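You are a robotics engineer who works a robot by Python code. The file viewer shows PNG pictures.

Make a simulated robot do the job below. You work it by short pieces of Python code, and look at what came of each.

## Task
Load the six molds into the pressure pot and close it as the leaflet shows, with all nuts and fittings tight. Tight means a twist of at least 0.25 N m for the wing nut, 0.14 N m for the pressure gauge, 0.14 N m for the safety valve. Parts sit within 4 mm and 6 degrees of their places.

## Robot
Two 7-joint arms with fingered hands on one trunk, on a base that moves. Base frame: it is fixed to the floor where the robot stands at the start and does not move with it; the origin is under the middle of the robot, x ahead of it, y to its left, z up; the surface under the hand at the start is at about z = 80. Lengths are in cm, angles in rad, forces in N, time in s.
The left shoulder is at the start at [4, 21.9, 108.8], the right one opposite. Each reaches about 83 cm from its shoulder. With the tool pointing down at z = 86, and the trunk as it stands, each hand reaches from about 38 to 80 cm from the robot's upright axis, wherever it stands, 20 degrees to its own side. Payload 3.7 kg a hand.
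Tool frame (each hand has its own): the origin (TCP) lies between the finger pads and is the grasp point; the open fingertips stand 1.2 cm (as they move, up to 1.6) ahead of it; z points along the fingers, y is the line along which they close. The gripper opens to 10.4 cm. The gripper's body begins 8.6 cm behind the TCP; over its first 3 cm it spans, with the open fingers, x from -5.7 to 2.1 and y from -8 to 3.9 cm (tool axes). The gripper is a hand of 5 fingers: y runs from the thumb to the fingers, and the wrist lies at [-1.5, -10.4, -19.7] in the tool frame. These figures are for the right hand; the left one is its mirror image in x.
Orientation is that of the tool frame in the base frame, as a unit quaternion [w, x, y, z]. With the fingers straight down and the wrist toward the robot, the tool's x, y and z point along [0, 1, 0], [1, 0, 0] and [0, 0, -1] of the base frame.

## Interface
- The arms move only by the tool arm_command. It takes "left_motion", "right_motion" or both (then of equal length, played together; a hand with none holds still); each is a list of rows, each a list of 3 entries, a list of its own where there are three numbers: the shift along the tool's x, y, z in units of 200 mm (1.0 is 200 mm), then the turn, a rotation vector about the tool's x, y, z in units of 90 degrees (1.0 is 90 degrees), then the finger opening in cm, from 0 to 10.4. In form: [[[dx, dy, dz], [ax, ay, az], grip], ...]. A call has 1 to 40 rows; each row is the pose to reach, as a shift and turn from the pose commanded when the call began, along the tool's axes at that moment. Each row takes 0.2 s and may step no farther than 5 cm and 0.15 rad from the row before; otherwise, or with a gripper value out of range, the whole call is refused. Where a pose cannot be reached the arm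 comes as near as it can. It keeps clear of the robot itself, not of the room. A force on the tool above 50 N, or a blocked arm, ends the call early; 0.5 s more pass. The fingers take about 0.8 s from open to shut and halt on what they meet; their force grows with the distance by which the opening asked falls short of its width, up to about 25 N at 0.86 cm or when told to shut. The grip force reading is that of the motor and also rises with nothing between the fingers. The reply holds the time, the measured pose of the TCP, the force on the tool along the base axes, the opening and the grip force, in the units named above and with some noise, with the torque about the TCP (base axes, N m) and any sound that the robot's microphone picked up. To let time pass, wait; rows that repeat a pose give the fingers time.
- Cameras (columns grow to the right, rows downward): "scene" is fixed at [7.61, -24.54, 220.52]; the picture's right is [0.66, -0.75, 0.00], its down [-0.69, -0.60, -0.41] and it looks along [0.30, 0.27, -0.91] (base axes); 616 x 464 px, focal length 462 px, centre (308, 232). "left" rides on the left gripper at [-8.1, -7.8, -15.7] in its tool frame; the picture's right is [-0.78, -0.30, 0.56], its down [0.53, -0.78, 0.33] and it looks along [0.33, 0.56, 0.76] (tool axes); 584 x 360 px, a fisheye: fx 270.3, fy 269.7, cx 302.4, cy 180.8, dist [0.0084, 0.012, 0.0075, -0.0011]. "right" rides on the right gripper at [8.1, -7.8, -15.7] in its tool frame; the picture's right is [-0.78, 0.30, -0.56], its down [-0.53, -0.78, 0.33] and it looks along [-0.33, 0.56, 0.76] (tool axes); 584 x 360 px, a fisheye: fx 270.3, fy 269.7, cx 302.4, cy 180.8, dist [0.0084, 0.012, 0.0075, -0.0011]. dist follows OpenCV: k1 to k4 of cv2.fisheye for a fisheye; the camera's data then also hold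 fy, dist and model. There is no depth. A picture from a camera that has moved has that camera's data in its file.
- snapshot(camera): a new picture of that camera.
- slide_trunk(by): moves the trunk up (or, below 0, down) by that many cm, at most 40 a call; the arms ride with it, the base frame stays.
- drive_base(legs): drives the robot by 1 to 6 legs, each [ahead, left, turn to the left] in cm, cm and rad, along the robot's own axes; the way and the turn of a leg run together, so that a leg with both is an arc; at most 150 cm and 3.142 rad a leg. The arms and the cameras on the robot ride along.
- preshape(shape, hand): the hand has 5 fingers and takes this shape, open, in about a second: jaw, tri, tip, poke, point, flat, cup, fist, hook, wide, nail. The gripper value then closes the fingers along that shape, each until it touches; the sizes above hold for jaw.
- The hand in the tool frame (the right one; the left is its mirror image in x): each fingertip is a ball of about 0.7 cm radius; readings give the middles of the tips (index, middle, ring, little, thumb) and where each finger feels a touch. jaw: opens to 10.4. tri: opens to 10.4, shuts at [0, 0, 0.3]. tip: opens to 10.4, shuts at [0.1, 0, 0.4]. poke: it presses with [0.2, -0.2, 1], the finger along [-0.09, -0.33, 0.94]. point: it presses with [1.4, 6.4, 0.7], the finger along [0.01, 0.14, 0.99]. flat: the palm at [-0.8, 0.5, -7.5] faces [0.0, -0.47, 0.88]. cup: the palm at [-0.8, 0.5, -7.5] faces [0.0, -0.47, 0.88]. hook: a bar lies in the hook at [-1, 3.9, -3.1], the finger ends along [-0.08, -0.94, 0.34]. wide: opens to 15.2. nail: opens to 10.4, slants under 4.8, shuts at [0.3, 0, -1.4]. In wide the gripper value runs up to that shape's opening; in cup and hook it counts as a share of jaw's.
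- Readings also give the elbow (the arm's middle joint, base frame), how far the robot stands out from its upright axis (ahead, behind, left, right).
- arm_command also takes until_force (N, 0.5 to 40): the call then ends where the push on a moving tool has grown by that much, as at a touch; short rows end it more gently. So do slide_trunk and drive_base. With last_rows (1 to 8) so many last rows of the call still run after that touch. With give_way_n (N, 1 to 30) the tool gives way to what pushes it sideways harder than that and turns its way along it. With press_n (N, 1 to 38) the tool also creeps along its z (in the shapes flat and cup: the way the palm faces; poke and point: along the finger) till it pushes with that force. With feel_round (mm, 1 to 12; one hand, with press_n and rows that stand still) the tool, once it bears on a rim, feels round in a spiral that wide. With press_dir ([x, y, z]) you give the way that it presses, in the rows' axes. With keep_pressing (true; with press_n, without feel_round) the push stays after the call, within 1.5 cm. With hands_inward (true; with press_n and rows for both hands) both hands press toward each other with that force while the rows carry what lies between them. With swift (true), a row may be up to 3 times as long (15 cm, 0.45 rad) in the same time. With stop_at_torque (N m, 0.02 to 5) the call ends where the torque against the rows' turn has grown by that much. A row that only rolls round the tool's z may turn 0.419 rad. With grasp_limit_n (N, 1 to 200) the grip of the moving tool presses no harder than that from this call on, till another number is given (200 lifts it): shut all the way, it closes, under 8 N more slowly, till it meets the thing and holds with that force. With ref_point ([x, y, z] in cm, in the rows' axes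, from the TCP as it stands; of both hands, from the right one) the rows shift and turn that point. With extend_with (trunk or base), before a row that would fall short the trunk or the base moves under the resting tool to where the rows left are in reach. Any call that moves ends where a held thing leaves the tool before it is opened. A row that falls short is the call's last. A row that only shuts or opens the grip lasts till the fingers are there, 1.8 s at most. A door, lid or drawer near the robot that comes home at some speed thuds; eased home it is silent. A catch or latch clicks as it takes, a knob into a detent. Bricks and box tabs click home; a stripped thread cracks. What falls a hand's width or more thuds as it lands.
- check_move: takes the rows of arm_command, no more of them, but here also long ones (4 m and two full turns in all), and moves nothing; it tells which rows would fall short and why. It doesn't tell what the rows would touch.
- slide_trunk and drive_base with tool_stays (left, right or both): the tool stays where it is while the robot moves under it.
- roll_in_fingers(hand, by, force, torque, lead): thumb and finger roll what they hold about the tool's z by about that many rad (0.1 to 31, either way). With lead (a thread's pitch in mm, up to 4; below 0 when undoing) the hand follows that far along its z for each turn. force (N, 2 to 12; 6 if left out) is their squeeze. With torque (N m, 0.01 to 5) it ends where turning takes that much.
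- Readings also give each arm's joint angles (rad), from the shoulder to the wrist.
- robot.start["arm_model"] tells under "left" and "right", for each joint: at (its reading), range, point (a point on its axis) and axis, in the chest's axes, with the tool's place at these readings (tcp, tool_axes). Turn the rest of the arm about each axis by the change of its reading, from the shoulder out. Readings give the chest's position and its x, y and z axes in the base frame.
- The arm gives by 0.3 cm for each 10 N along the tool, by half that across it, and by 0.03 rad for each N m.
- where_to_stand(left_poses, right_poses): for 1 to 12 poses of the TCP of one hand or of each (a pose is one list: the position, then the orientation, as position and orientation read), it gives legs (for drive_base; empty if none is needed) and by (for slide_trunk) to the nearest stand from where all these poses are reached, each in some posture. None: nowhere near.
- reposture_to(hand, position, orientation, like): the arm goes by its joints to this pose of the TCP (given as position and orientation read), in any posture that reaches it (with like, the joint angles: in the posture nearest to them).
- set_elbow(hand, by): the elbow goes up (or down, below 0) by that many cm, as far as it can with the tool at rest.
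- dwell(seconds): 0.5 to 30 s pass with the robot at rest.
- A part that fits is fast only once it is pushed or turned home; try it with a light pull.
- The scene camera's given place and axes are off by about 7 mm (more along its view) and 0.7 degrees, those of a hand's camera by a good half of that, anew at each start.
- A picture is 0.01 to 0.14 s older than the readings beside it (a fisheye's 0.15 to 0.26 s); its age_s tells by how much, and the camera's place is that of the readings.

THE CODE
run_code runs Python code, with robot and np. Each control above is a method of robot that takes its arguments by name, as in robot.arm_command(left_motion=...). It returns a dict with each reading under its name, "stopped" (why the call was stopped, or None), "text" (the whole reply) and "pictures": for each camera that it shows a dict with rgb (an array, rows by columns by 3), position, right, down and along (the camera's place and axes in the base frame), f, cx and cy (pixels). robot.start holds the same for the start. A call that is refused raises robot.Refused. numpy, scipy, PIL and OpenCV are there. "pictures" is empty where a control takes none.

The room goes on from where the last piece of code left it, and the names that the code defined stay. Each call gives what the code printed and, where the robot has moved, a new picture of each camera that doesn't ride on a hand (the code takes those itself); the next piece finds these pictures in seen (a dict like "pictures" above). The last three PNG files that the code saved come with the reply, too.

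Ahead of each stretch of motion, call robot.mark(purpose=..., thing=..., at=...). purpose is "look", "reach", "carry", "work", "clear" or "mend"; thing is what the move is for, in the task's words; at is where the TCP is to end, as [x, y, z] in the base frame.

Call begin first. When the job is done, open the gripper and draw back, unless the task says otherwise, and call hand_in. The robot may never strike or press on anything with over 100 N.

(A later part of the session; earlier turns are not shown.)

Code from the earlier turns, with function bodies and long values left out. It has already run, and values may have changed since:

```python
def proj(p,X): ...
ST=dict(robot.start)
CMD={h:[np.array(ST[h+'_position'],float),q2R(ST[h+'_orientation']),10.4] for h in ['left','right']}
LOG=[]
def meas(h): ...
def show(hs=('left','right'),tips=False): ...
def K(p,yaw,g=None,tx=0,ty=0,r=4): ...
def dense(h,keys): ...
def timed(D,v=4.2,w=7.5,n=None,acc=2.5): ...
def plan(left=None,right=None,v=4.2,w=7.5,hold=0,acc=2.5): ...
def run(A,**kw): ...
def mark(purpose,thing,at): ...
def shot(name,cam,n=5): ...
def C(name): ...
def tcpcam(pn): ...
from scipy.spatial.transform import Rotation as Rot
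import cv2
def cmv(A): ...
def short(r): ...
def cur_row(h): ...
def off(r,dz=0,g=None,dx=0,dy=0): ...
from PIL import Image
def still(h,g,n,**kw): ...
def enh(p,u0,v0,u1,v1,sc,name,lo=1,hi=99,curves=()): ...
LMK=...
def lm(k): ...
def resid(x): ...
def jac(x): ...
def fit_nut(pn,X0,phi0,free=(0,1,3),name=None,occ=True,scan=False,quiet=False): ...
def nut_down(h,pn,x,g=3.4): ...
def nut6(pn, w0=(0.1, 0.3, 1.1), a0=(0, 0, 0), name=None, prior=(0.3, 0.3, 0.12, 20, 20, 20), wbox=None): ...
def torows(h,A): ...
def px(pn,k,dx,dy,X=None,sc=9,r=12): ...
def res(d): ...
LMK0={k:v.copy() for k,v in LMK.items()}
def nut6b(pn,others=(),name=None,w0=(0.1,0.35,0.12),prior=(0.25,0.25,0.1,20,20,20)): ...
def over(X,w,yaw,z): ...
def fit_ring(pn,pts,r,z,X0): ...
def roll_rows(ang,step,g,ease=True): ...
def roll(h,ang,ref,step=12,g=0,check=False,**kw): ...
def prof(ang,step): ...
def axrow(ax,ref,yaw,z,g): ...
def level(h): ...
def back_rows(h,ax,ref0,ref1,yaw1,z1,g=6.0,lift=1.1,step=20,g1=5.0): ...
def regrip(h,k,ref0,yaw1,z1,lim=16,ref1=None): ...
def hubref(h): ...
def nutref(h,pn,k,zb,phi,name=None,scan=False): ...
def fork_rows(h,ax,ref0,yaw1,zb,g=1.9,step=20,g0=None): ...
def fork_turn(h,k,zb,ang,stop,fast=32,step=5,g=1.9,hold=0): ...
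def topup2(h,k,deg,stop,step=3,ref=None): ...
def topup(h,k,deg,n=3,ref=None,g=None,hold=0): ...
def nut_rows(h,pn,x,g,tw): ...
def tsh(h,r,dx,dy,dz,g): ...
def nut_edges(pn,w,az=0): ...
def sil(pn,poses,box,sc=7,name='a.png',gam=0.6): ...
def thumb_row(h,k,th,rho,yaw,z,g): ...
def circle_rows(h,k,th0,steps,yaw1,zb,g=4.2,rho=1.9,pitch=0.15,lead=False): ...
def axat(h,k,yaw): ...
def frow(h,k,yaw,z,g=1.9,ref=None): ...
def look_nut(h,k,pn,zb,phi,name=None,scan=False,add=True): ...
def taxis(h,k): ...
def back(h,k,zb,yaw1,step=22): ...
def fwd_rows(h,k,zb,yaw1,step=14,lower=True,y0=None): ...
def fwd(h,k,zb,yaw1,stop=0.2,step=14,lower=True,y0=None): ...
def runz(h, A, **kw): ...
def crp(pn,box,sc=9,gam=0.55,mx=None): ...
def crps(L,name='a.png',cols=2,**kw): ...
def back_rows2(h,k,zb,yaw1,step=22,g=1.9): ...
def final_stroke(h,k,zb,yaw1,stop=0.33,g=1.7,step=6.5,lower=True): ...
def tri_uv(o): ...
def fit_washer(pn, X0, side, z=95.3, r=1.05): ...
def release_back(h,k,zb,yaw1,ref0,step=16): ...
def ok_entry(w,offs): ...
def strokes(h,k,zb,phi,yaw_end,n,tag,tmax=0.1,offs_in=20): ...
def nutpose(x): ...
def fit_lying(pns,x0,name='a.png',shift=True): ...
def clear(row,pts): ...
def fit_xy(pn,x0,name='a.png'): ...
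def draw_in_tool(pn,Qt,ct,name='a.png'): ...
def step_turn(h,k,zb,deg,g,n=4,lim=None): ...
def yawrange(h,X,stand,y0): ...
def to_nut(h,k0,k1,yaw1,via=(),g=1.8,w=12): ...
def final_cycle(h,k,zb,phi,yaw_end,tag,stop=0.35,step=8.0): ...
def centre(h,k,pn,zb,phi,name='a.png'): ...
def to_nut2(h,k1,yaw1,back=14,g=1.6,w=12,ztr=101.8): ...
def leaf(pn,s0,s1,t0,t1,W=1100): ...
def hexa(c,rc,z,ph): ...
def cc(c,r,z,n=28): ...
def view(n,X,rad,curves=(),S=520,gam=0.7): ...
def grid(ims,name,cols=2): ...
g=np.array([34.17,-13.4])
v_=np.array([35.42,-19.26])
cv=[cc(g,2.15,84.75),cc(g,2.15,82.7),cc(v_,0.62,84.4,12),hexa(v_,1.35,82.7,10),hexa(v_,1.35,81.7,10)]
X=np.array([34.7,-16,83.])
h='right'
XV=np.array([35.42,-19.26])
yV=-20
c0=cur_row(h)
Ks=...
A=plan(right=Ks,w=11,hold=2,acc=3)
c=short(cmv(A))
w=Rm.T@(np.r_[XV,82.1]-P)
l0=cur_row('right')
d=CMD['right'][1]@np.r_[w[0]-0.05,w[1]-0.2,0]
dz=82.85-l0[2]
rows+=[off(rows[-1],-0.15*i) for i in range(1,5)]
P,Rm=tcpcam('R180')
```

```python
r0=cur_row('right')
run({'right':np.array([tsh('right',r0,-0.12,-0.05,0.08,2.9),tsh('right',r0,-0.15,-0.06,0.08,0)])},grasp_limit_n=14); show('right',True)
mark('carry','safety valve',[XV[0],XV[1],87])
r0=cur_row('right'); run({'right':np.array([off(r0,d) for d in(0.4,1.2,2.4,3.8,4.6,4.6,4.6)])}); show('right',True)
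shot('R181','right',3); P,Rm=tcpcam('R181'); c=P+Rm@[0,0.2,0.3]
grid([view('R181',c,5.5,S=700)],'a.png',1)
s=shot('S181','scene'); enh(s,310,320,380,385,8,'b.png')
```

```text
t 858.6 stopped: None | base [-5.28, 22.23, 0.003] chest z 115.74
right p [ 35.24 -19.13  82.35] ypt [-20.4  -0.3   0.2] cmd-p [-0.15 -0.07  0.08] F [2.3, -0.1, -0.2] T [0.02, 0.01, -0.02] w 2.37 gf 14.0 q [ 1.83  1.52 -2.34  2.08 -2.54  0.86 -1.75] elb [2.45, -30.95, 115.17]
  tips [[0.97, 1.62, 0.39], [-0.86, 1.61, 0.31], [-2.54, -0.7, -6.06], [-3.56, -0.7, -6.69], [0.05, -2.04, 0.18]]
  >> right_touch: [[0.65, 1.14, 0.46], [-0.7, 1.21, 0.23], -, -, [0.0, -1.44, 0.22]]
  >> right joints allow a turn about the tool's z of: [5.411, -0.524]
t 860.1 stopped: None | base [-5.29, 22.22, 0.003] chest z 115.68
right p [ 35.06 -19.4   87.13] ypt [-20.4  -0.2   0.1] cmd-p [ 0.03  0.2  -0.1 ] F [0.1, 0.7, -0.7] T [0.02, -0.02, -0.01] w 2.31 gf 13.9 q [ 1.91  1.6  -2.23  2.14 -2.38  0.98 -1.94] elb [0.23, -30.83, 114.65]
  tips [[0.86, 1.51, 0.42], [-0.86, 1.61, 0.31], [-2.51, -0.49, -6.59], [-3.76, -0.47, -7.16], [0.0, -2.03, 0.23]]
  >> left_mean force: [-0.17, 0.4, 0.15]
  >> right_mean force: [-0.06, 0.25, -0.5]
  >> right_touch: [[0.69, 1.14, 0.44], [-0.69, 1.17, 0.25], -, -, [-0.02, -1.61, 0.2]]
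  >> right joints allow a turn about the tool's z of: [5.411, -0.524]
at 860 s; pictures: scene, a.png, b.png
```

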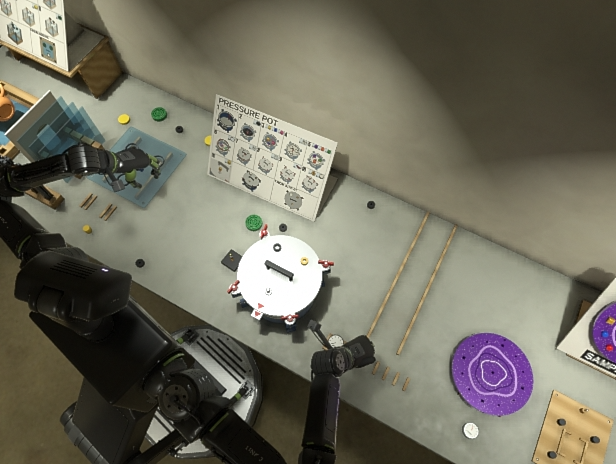

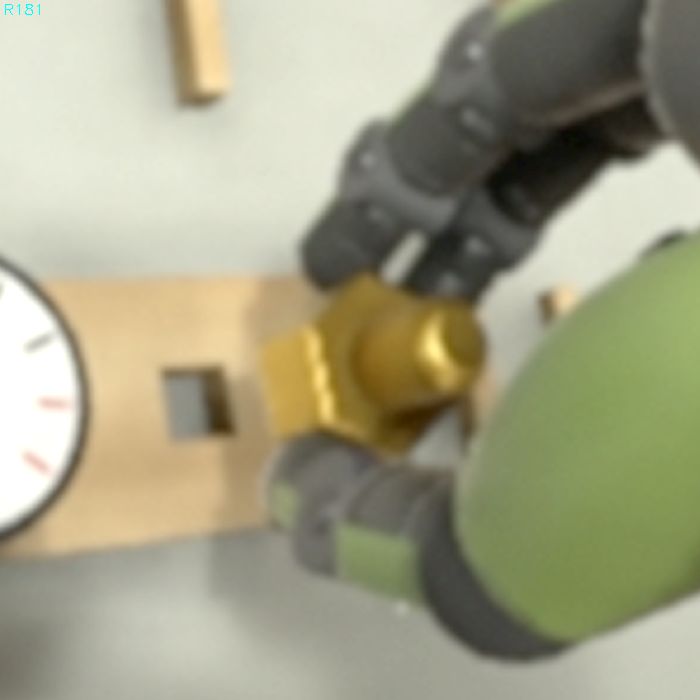

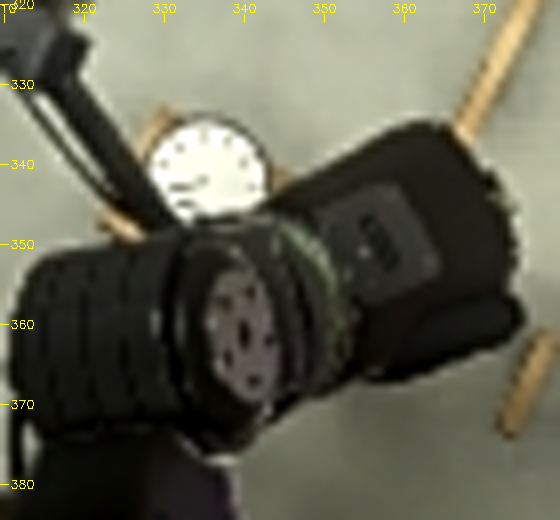

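```python
def tool_curves(pn,curves,w,a=(0,0,0)):
    P,Rm=tcpcam(pn); Q=Rot.from_rotvec(np.radians(a)).as_matrix()
    return [P+(np.array(w)+M@Q.T)@Rm.T for M in curves]
z0=np.zeros(2)
VM=[cc(z0,0.62,-2.3,16),cc(z0,0.62,-0.55,16),hexa(z0,1.38,-0.55,0),hexa(z0,1.38,0.55,0),cc(z0,0.45,1.9,10)]
P,Rm=tcpcam('R181'); c=P+Rm@[0,0,0]
grid([view('R181',c,3.6,tool_curves('R181',VM,w,a)) for w,a in(((0,-0.18,0.25),(0,0,0)),((-0.12,-0.1,0.25),(0,0,0)),((-0.12,-0.1,0.25),(0,4,0)),((-0.12,-0.1,0.25),(-4,0,0)))],'a.png')
```

```text
at 860 s; pictures: a.png
```

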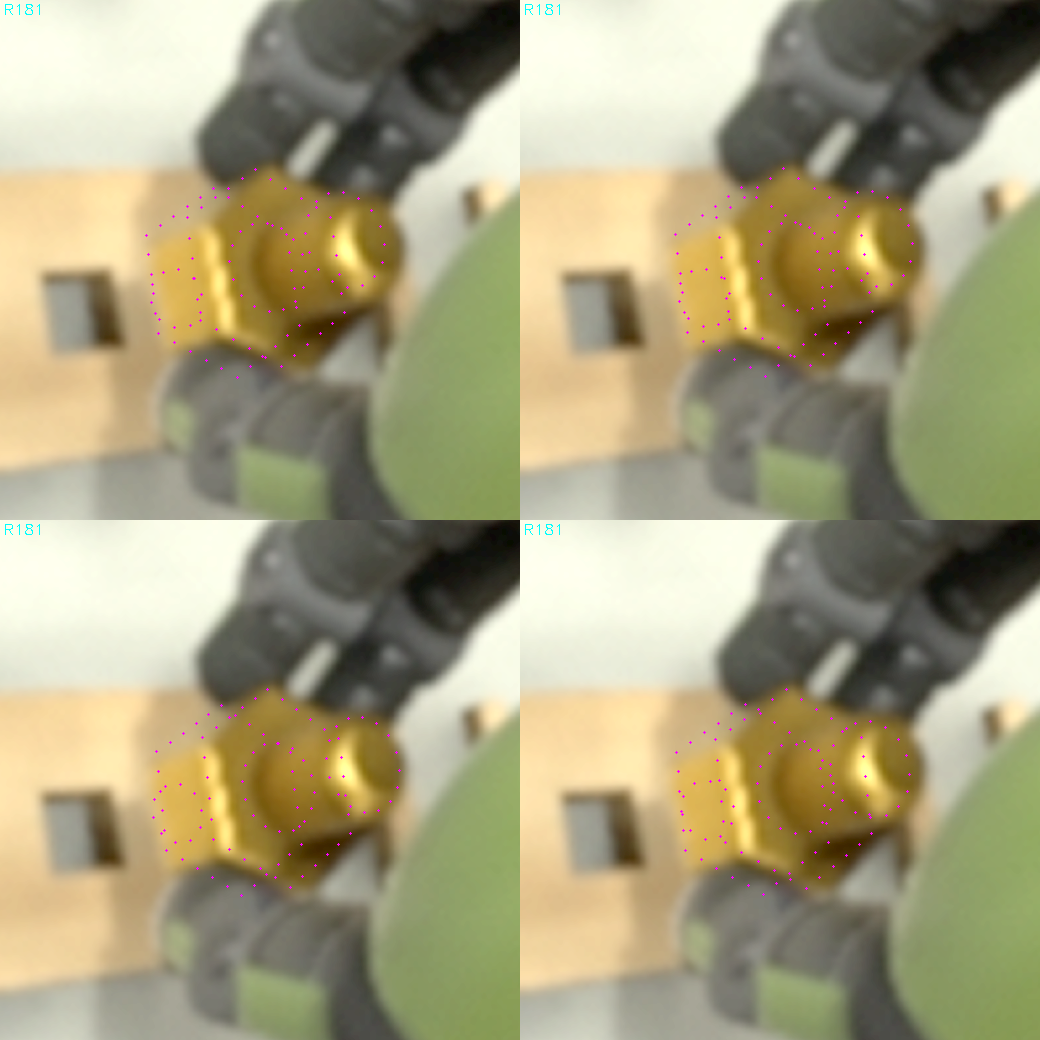

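```python
import inspect
show(tips=True)
print(LMK0); print(LMK); print(type(VM), [np.array(m).shape for m in VM])
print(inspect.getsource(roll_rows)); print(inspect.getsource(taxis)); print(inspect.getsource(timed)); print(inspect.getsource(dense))
shot('R300','right',5); shot('S300','scene',3)
Image.fromarray(C('R300')['rgb']).resize((1168,720),Image.BICUBIC).save('a.png')
Image.fromarray(C('S300')['rgb']).resize((1232,928),Image.BICUBIC).save('b.png')
print(ST['clock'])
```

```text
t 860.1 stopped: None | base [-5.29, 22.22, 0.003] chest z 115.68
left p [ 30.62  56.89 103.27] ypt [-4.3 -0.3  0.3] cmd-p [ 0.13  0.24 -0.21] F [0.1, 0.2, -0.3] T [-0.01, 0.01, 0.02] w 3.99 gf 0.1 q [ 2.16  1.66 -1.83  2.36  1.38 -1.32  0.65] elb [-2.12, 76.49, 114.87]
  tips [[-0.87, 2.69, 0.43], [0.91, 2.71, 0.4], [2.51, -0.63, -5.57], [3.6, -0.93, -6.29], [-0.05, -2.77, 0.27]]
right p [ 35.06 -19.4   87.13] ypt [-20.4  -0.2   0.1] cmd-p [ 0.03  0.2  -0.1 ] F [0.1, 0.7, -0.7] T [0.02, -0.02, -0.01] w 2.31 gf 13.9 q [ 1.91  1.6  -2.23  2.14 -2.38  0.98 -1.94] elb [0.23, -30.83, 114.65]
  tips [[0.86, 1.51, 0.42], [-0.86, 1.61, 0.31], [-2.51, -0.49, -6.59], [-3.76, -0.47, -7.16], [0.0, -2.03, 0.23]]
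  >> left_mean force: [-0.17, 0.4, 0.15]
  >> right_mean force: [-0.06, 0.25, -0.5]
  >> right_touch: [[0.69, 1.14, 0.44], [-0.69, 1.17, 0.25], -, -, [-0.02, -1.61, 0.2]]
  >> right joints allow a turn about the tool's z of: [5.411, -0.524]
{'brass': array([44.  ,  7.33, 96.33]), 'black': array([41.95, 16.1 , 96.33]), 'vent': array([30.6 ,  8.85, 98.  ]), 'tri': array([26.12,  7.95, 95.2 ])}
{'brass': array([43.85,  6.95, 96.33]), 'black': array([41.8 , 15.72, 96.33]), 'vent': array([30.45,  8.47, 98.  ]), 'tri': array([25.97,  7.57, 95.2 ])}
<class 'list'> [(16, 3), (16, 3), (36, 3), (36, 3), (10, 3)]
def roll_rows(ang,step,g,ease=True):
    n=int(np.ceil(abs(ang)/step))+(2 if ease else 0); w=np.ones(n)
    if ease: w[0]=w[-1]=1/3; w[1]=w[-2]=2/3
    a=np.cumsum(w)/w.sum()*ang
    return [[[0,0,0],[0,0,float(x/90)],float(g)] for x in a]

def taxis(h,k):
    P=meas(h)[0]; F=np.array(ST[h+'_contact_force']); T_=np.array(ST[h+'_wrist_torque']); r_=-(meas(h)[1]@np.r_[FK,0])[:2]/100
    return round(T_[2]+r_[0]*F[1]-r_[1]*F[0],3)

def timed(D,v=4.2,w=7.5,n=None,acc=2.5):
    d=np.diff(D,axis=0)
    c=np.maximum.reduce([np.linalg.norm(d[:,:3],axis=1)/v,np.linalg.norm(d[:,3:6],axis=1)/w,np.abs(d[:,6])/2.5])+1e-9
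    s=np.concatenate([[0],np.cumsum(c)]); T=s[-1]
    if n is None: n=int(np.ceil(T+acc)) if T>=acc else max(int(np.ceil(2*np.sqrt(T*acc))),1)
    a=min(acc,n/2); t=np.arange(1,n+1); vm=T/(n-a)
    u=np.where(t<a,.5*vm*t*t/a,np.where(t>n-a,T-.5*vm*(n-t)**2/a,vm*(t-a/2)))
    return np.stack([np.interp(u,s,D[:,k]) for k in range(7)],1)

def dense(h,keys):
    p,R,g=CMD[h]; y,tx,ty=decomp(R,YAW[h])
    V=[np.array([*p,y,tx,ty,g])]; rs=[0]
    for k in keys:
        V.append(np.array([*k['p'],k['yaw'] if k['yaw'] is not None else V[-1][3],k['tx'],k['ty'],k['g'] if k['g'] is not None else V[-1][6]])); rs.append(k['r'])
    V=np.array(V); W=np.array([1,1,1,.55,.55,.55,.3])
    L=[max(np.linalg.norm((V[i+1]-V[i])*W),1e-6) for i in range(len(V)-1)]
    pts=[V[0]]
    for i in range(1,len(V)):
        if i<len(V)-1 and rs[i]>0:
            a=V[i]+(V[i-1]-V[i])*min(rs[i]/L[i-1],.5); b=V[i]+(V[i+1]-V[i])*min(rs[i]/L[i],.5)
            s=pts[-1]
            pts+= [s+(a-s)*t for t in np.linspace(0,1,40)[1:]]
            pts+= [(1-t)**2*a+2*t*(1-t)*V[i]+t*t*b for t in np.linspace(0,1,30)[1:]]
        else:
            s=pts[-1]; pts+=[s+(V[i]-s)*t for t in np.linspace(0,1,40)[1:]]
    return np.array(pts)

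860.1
at 860 s; pictures: a.png, b.png
```

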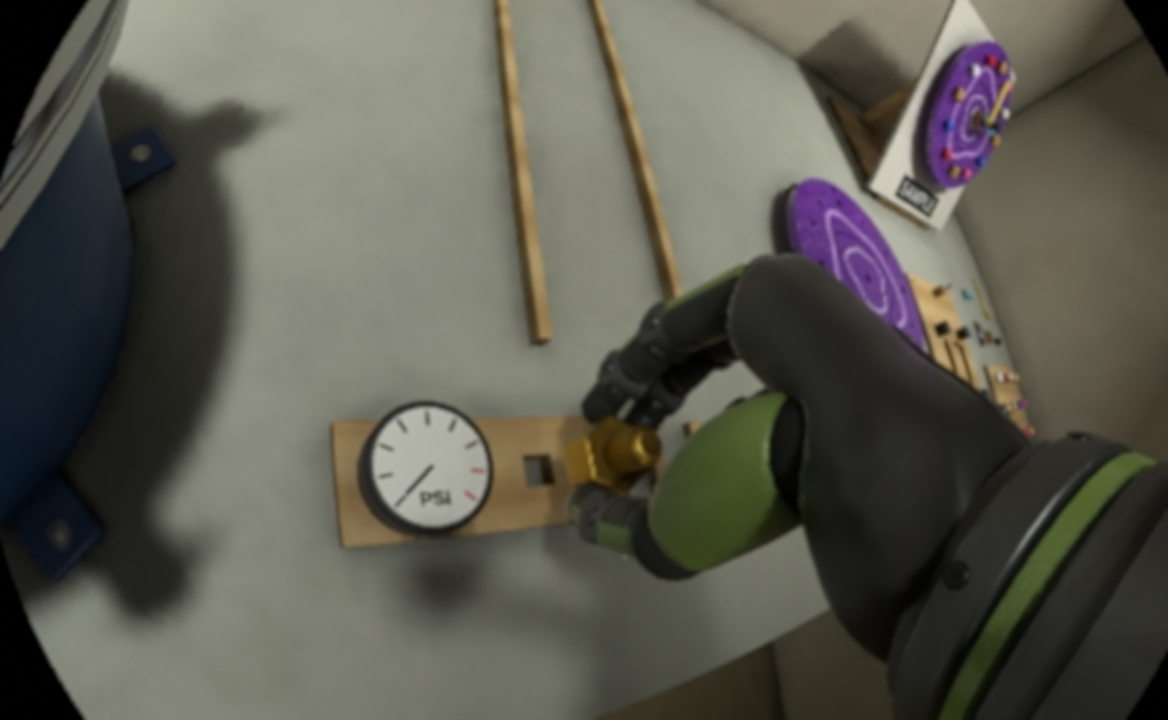

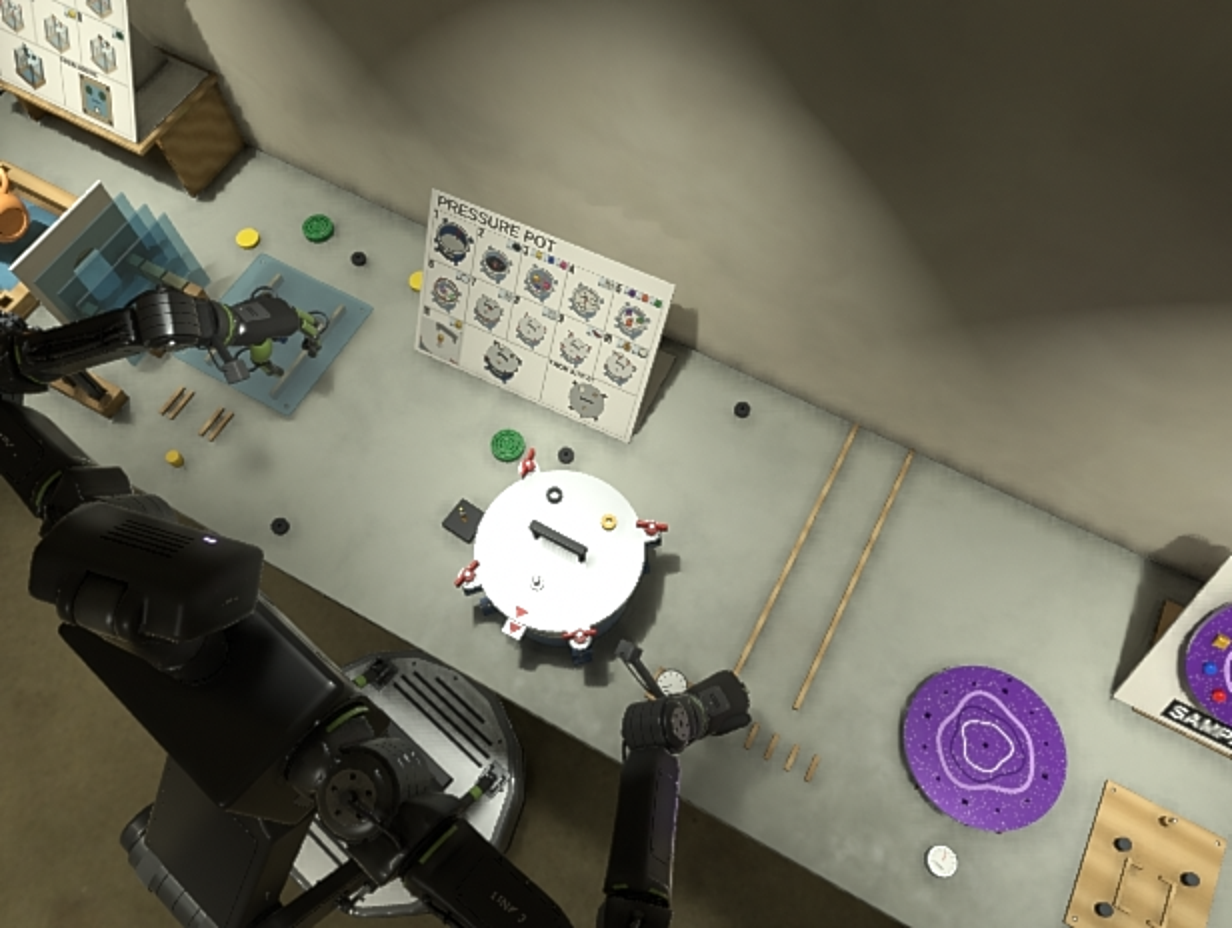

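```python
WV=np.array([-0.08,-0.16,0.25])
BR=np.array([43.95,7.2,96.3])
tgt=over(BR,WV,45,99.6); print(tgt)
mark('carry','safety valve',[tgt[0],tgt[1],97.6])
A=plan(right=[K((35.6,-18,102.5),-5,r=6),K((tgt[0],tgt[1],102.5),45,r=2.5),K(tgt,45)],hold=2)
print(len(A['right']), short(cmv(A)))
r=run(A); show('right',True)
shot('R301','right',6)
P,Rm=tcpcam('R301')
ims=[view('R301',BR+[0,0,1.5],5,S=600),view('R301',BR+[0,0,1.5],5,[cc(BR,1.1,96.3),cc(BR,0.475,96.3,14)]+tool_curves('R301',VM,WV),S=600)]
grid(ims,'a.png'); Image.fromarray(C('R301')['rgb']).resize((1168,720),Image.BICUBIC).save('b.png')
```

```text
[44.01  7.37 99.6 ]
16 every row is in reach
t 864.2 stopped: None | base [-5.29, 22.22, 0.003] chest z 115.87
right p [43.8   7.15 99.59] ypt [44.8 -0.1 -0.3] cmd-p [0.21 0.22 0.01] F [0.6, 0.0, -0.9] T [-0.04, 0.03, 0.01] w 2.19 gf 13.7 q [ 1.86  0.94 -1.82  1.9  -1.54  0.86 -2.94] elb [18.27, -23.58, 121.17]
  tips [[0.86, 1.51, 0.42], [-0.86, 1.61, 0.31], [-2.53, -0.44, -6.42], [-3.76, -0.47, -7.16], [-0.05, -2.02, 0.3]]
  >> left_mean force: [0.39, 0.09, 0.2]
  >> right_mean force: [-0.08, 0.04, -0.88]
  >> right_touch: [[0.66, 1.18, 0.39], [-0.81, 1.22, 0.35], -, -, [-0.01, -1.58, 0.27]]
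  >> right joints allow a turn about the tool's z of: [6.109, 0.0]
at 864 s; pictures: scene, a.png, b.png
```

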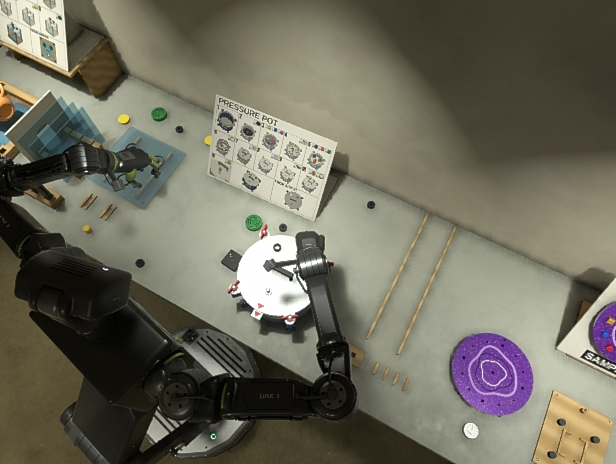

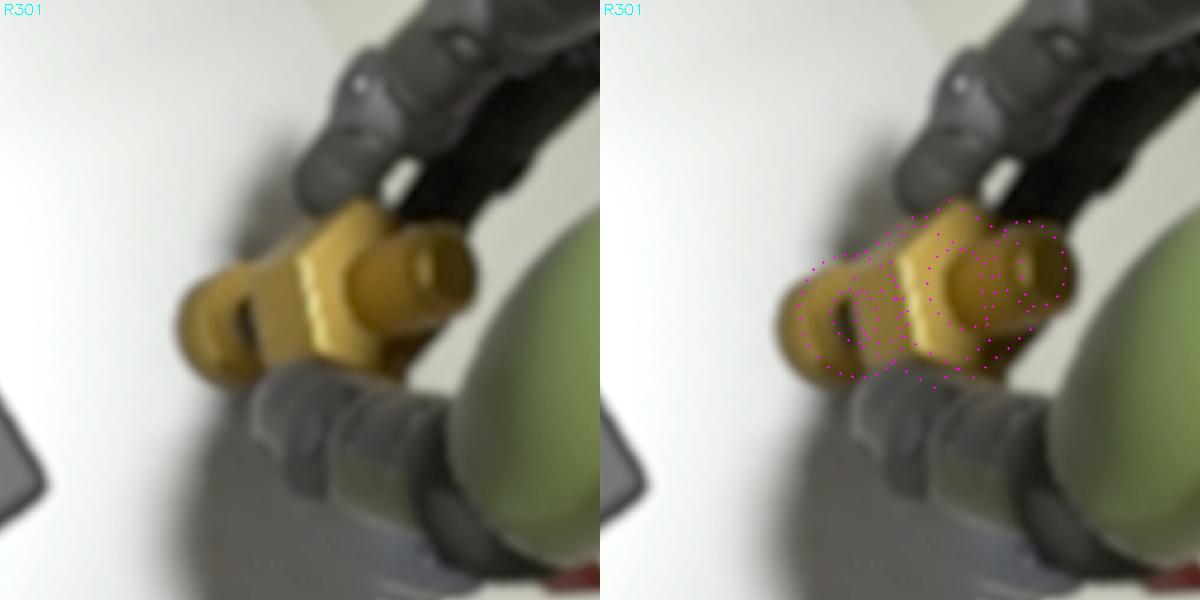

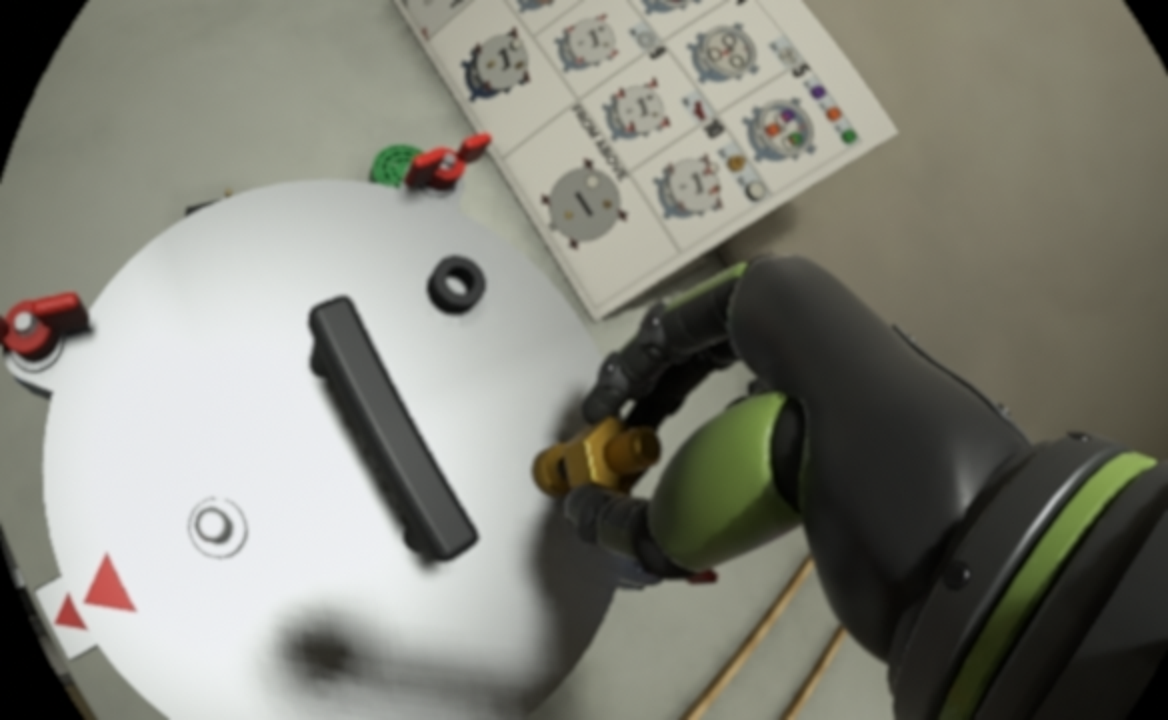

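```python
BK=np.array([41.9,16.0,96.3]); VT=np.array([30.6,8.8,98.0])
ims=[view('R301',BK,2.5,[cc(BK,1.2,96.3),cc(BK,0.65,96.3,14),cc(BK,1.2,95.2)],S=500),view('R301',VT-[0,0,1],2.5,[cc(VT,0.4,98,12),cc(VT,1.0,95.75)],S=500),
 view('R301',BR+[0,0,0],2.5,[],S=500),view('R301',BR+[0,0,0],2.5,[cc(BR,1.1,96.3),cc(BR,0.475,96.3,14),cc(BR,1.1,95.2)],S=500)]
grid(ims,'a.png')
P,Rm=tcpcam('R301'); print(P,meas('right')[0])
X=P+Rm@WV
grid([view('R301',X,3,[],S=600),view('R301',X,3,tool_curves('R301',VM,[-0.12,-0.15,0.25]),S=600)],'b.png')
for m in VM: print(np.round(m.min(0),2),np.round(m.max(0),2))
```

```text
[43.75  7.23 99.56] [43.8   7.15 99.59]
[-0.62 -0.62 -2.3 ] [ 0.62  0.62 -2.3 ]
[-0.62 -0.62 -0.55] [ 0.62  0.62 -0.55]
[-1.38 -1.2  -0.55] [ 1.38  1.2  -0.55]
[-1.38 -1.2   0.55] [1.38 1.2  0.55]
[-0.45 -0.43  1.9 ] [0.45 0.43 1.9 ]
at 864 s; pictures: a.png, b.png
```

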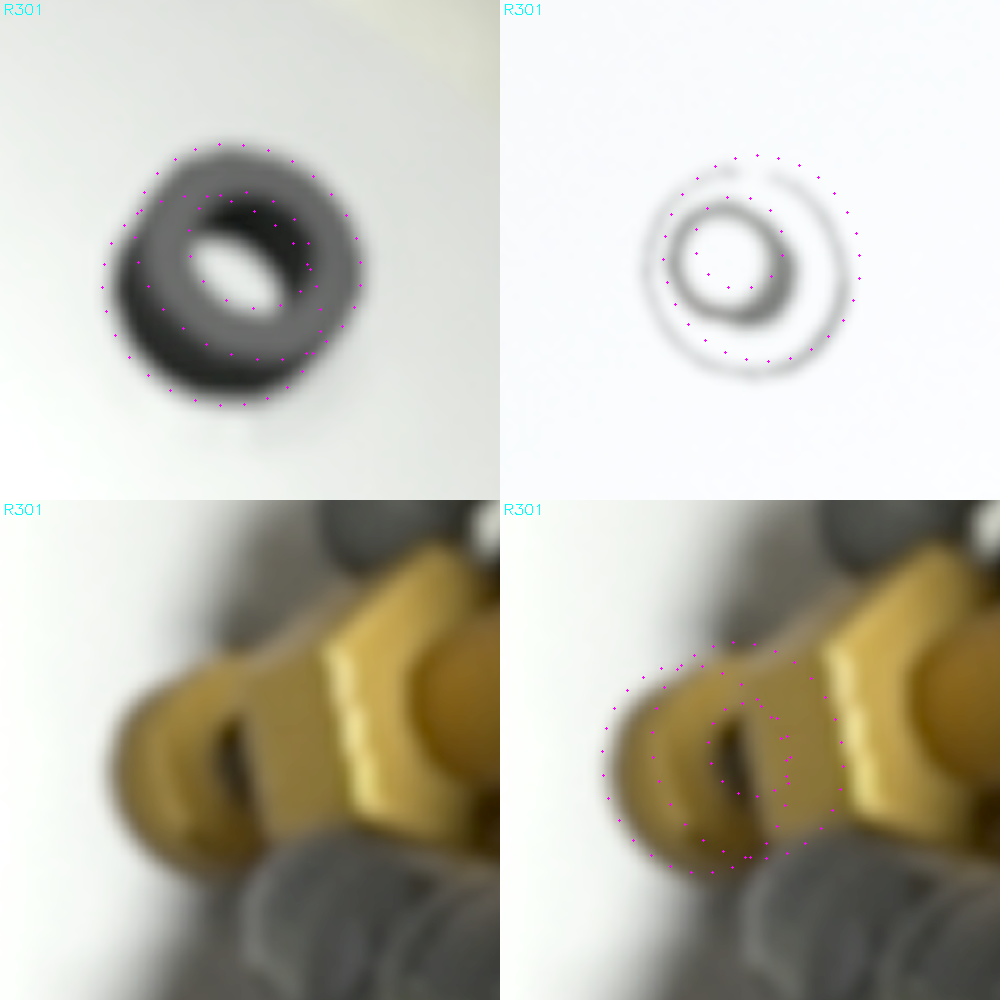

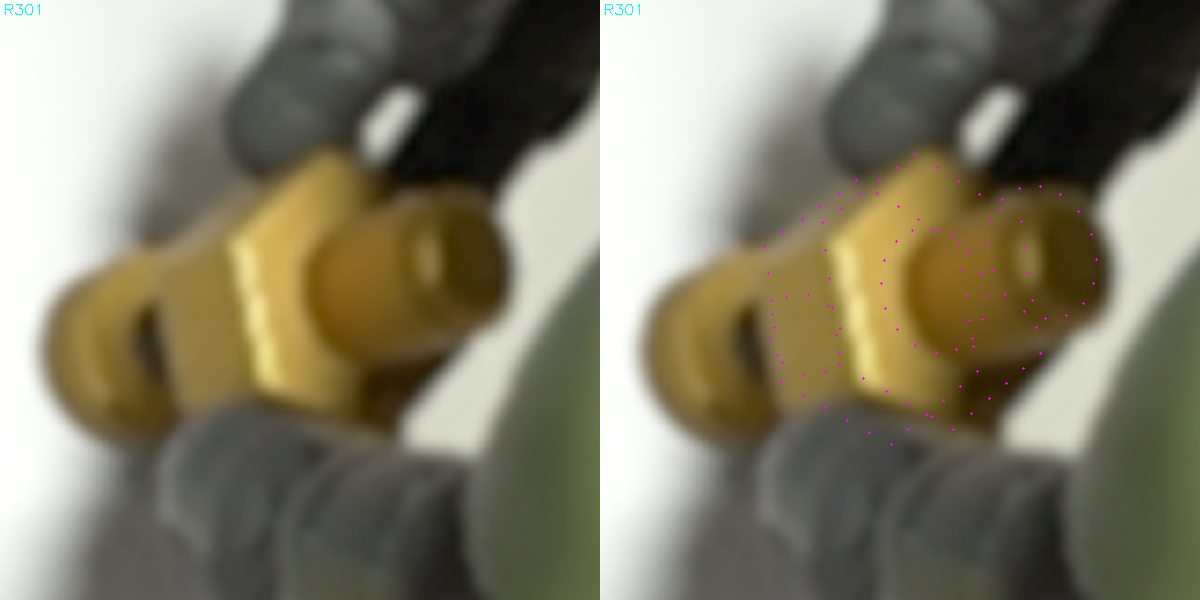

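```python
r0=cur_row('right')
A=np.array([off(r0,-0.3,None,0.15,0.02),off(r0,-0.7,None,0.2,0.03),off(r0,-0.9,None,0.2,0.03)])
r=run({'right':A}); show('right')
mark('work','safety valve',[44.0,7.3,97.8])
r=still('right',0,3,press_n=4,feel_round=3); show('right',True)
shot('R302','right',6)
P,Rm=tcpcam('R302'); print(P); X=P+Rm@WV
grid([view('R302',X,3.5,[],S=600),view('R302',X,3.5,tool_curves('R302',VM,[-0.12,-0.15,0.25])+[cc(BR,1.1,96.3),cc(BR,1.1,95.2)],S=600)],'a.png')
```

```text
t 865.1 stopped: None | base [-5.29, 22.22, 0.003] chest z 115.87
right p [44.04  7.29 98.66] ypt [44.8 -0.1 -0.3] cmd-p [0.17 0.11 0.04] F [0.5, 0.9, -1.6] T [0.03, -0.02, 0.0] w 2.22 gf 13.6 q [ 1.84  0.94 -1.83  1.89 -1.56  0.84 -2.94] elb [18.82, -23.45, 120.67]
  >> right_touch: [[0.67, 1.07, 0.48], [-0.69, 1.14, 0.34], -, -, [-0.06, -1.68, 0.14]]
  >> right joints allow a turn about the tool's z of: [6.109, 0.0]
t 866.7 stopped: stopped in row 3 (right hand): the held thing left the tool; the commanded pose is now the measured one | base [-5.28, 22.22, 0.003] chest z 115.87
right p [43.97  7.24 98.32] ypt [44.8 -0.1 -0.3] cmd-p [0. 0. 0.] F [0.1, 0.7, -0.8] T [0.01, 0.01, -0.03] w 0.0 gf 0.0 q [ 1.83  0.94 -1.83  1.9  -1.57  0.84 -2.93] elb [18.34, -23.64, 120.51]
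  tips [[0.95, 0.36, 0.46], [-0.81, 0.47, 0.42], [-2.47, -0.67, -5.53], [-3.57, -0.85, -6.26], [-0.01, -0.96, 0.21]]
  >> left_mean force: [0.24, -0.21, 0.11]
  >> right_mean force: [-0.58, 0.12, 2.42]
  >> right joints allow a turn about the tool's z of: [6.109, 0.0]
  >> the right tool went since the first touch: [-0.04, -0.08, -0.34]
  >> stopped in row 3 (right hand): the held thing left the tool; the commanded pose is now the measured one
[44.04  7.27 98.3 ]
at 868 s; pictures: scene, a.png
```

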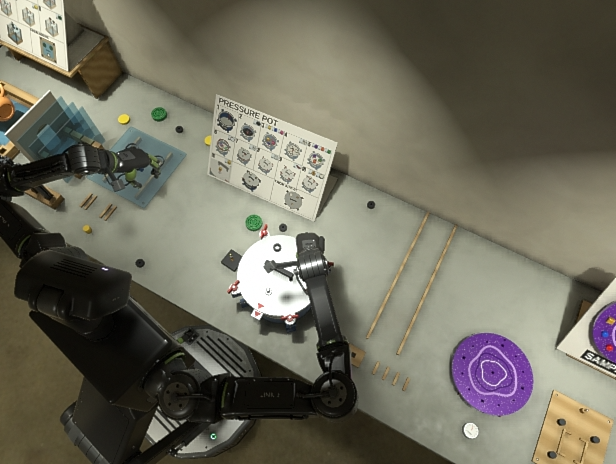

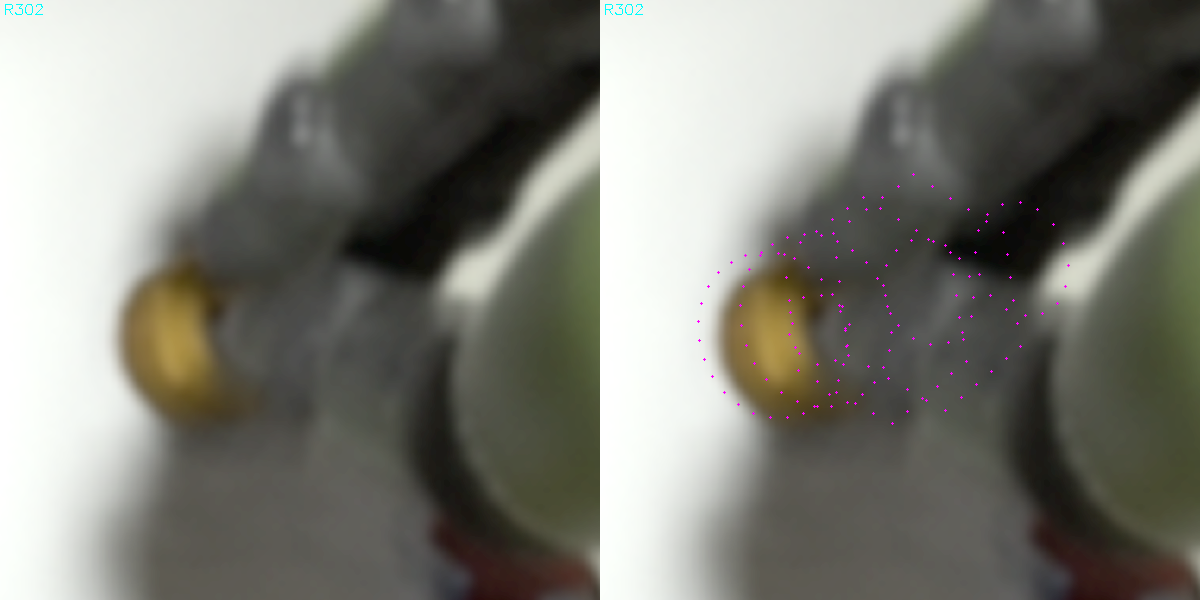

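```python
print(r['text'])
shot('S301','scene',6); shot('L301','left',4)
a=C('S300')['rgb'].astype(float); b=C('S301')['rgb'].astype(float)
Image.fromarray(C('S301')['rgb']).resize((1540,1160),Image.BICUBIC).save('a.png')
Image.fromarray(np.clip(C('R302')['rgb'].astype(float)*1.2,0,255).astype(np.uint8)).resize((1168,720),Image.BICUBIC).save('b.png')
Image.fromarray(C('L301')['rgb']).resize((1168,720),Image.BICUBIC).save('c.png')
```

```text
clock: 866.7
left_position: [30.63, 57.07, 103.08]
left_orientation: [0.001, 0.733, 0.68, 0.003]
left_contact_force: [0.2, -0.3, 0.1]
left_mean force: [0.24, -0.21, 0.11]
left_wrist_torque: [0.0, -0.01, -0.01]
left_grip_width: 3.99
left_gripper_force: 0.1
left_shape: tri
left_fingertips: [[-0.87, 2.69, 0.43], [0.91, 2.71, 0.4], [2.51, -0.63, -5.57], [3.6, -0.93, -6.29], [-0.05, -2.77, 0.27]]
left_joint angles: [2.157, 1.663, -1.829, 2.361, 1.377, -1.312, 0.649]
left_elbow: [-2.26, 76.58, 114.98]
right_position: [43.97, 7.24, 98.32]
right_orientation: [0.003, 0.384, 0.923, 0.0]
right_contact_force: [0.1, 0.7, -0.8]
right_mean force: [-0.58, 0.12, 2.42]
right_wrist_torque: [0.01, 0.01, -0.03]
right_grip_width: 0.0
right_gripper_force: 0.0
right_shape: tri
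right_fingertips: [[0.95, 0.36, 0.46], [-0.81, 0.47, 0.42], [-2.47, -0.67, -5.53], [-3.57, -0.85, -6.26], [-0.01, -0.96, 0.21]]
right_joint angles: [1.834, 0.939, -1.831, 1.901, -1.569, 0.84, -2.932]
right_elbow: [18.34, -23.64, 120.51]
right joints allow a turn about the tool's z of: [6.109, 0.0]
the right tool went since the first touch: [-0.04, -0.08, -0.34]
trunk travel left (down, up): [-39.5, 7.6]
robot x, y, heading: [-5.28, 22.22, 0.003]
stands out: [55.2, 34.7, 60.5, 53.5]
chest position: [-5.22, 22.88, 115.87]
chest axes: [[1.0, 0.0039, -0.001], [-0.0039, 1.0, -0.0007], [0.001, 0.0007, 1.0]]
stopped in row 3 (right hand): the held thing left the tool; the commanded pose is now the measured one
at 868 s; pictures: a.png, b.png, c.png
```

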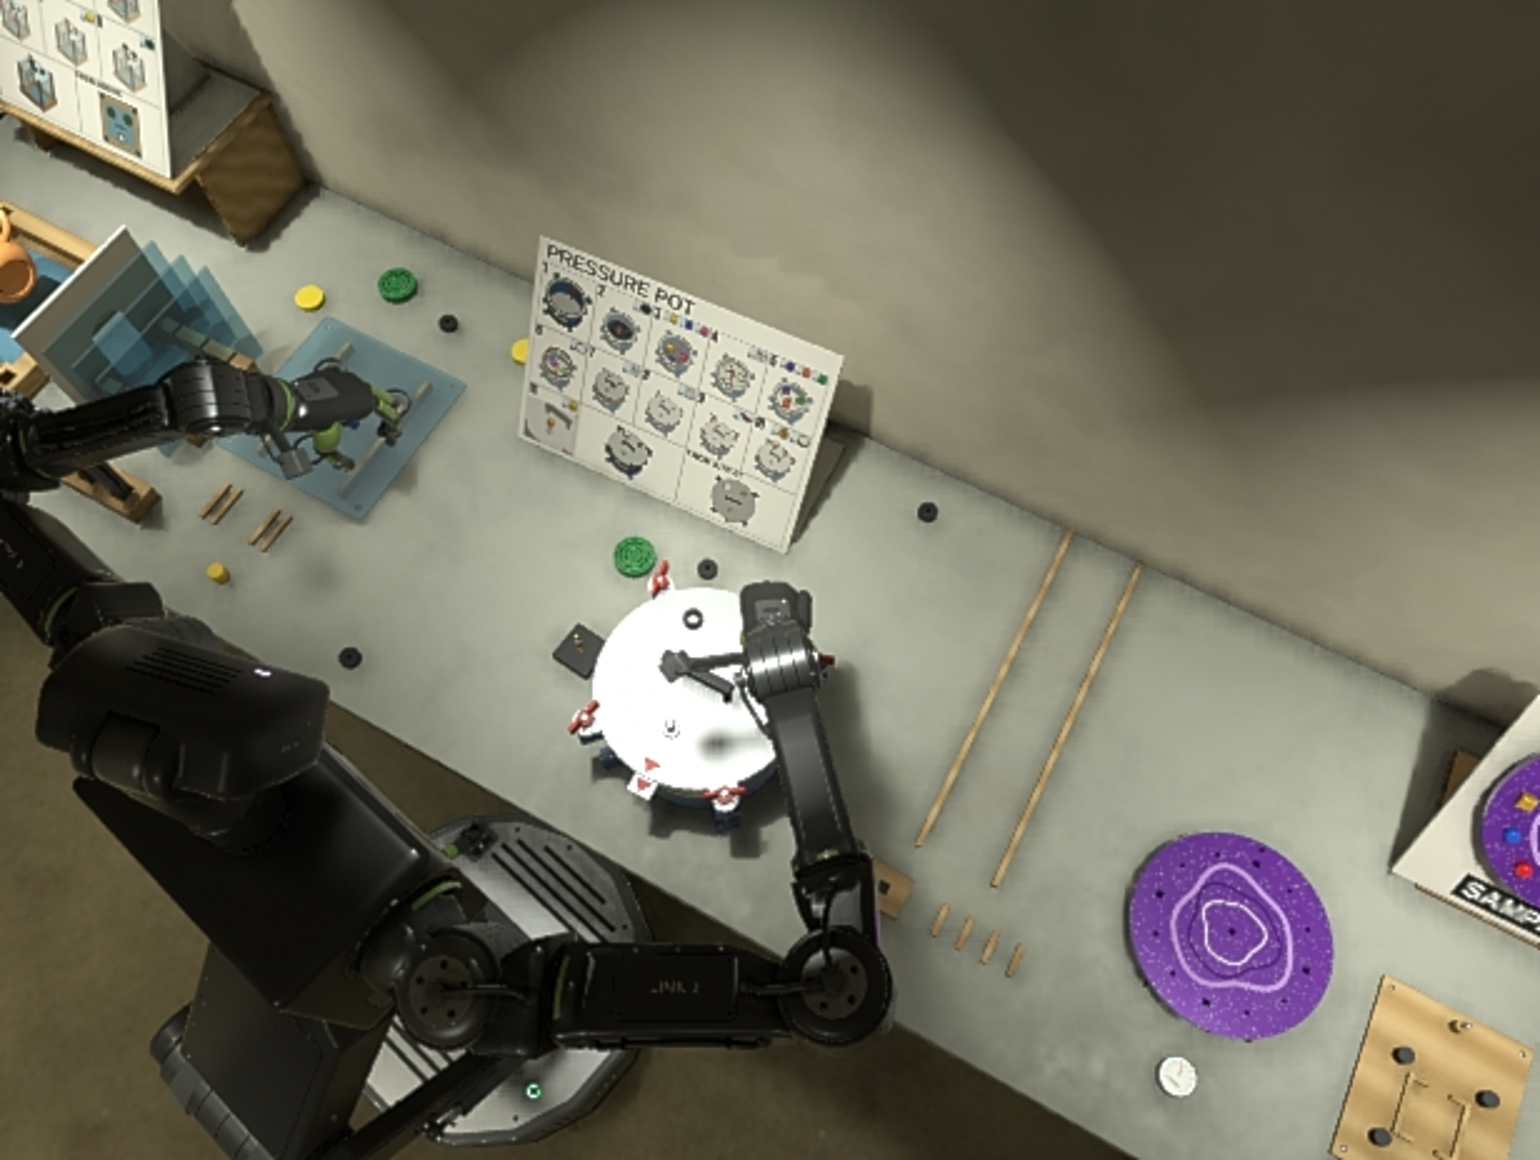

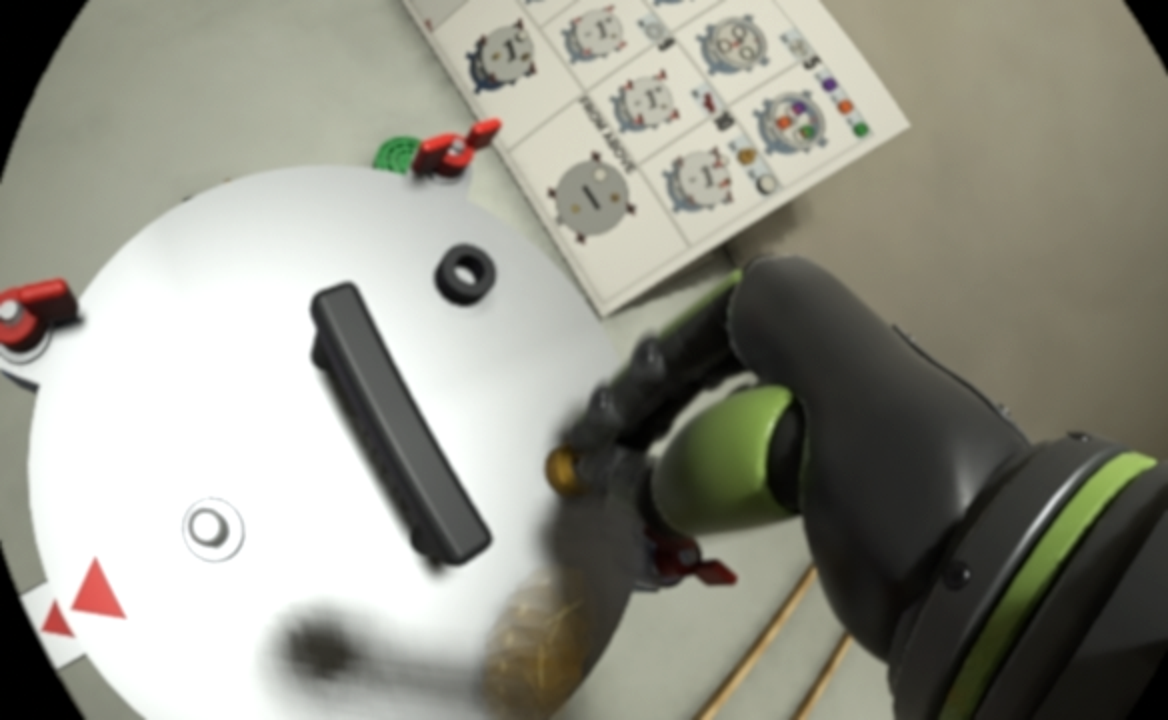

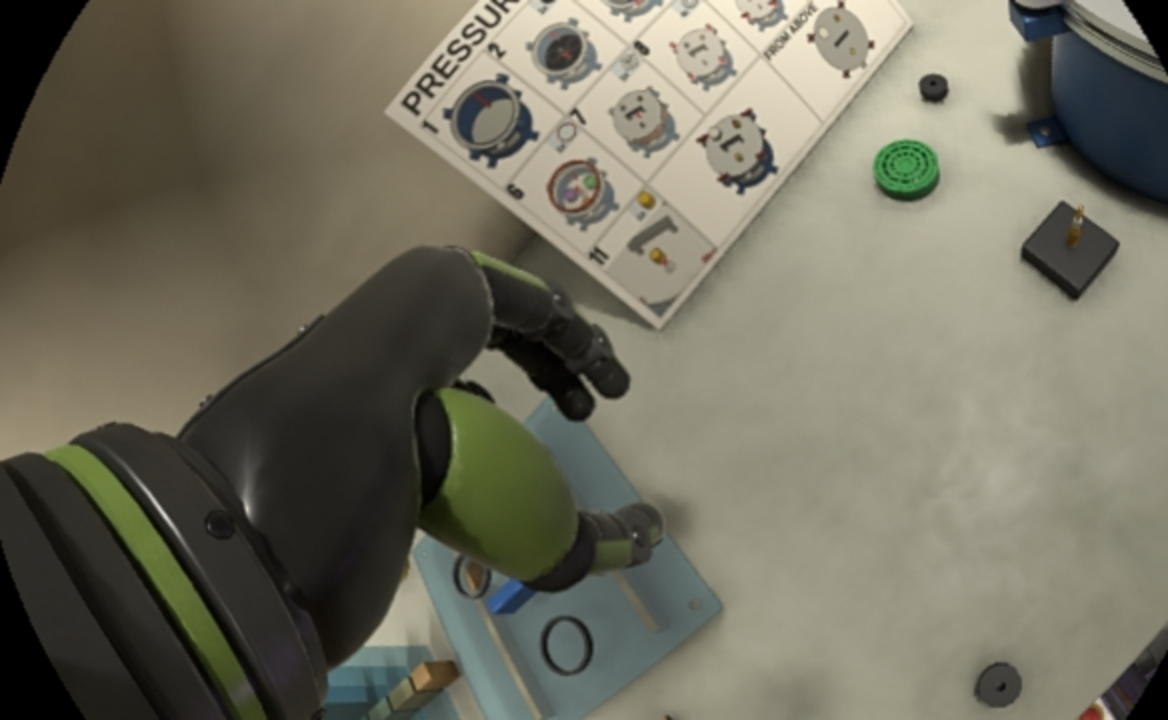

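```python
p=robot.snapshot(camera='right'); 
print(p['clock'] if 'clock' in p else None, [l for l in p['text'].split('\n') if 'sound' in l or 'thud' in l])
shot('R303','right',4); shot('S302','scene',4)
Image.fromarray(np.clip(C('R303')['rgb'].astype(float)*1.2,0,255).astype(np.uint8)).resize((1168,720),Image.BICUBIC).save('b.png')
Image.fromarray(C('S302')['rgb'][200:420,200:420]).resize((1100,1100),Image.BICUBIC).save('a.png')
print(ST['clock'])
for l in LOG[-14:]:
    print(l.get('clock'),[x for x in l['text'].split('\n') if 'sound' in x or 'thud' in x or 'heard' in x])
```

```text
None []
866.7
833.9 []
834.4 []
838.5 []
840.4 []
843.8 []
846.8 []
848.9 []
853.6 []
856.9 []
858.6 []
860.1 []
864.2 []
865.1 []
866.7 []
at 868 s; pictures: b.png, a.png
```

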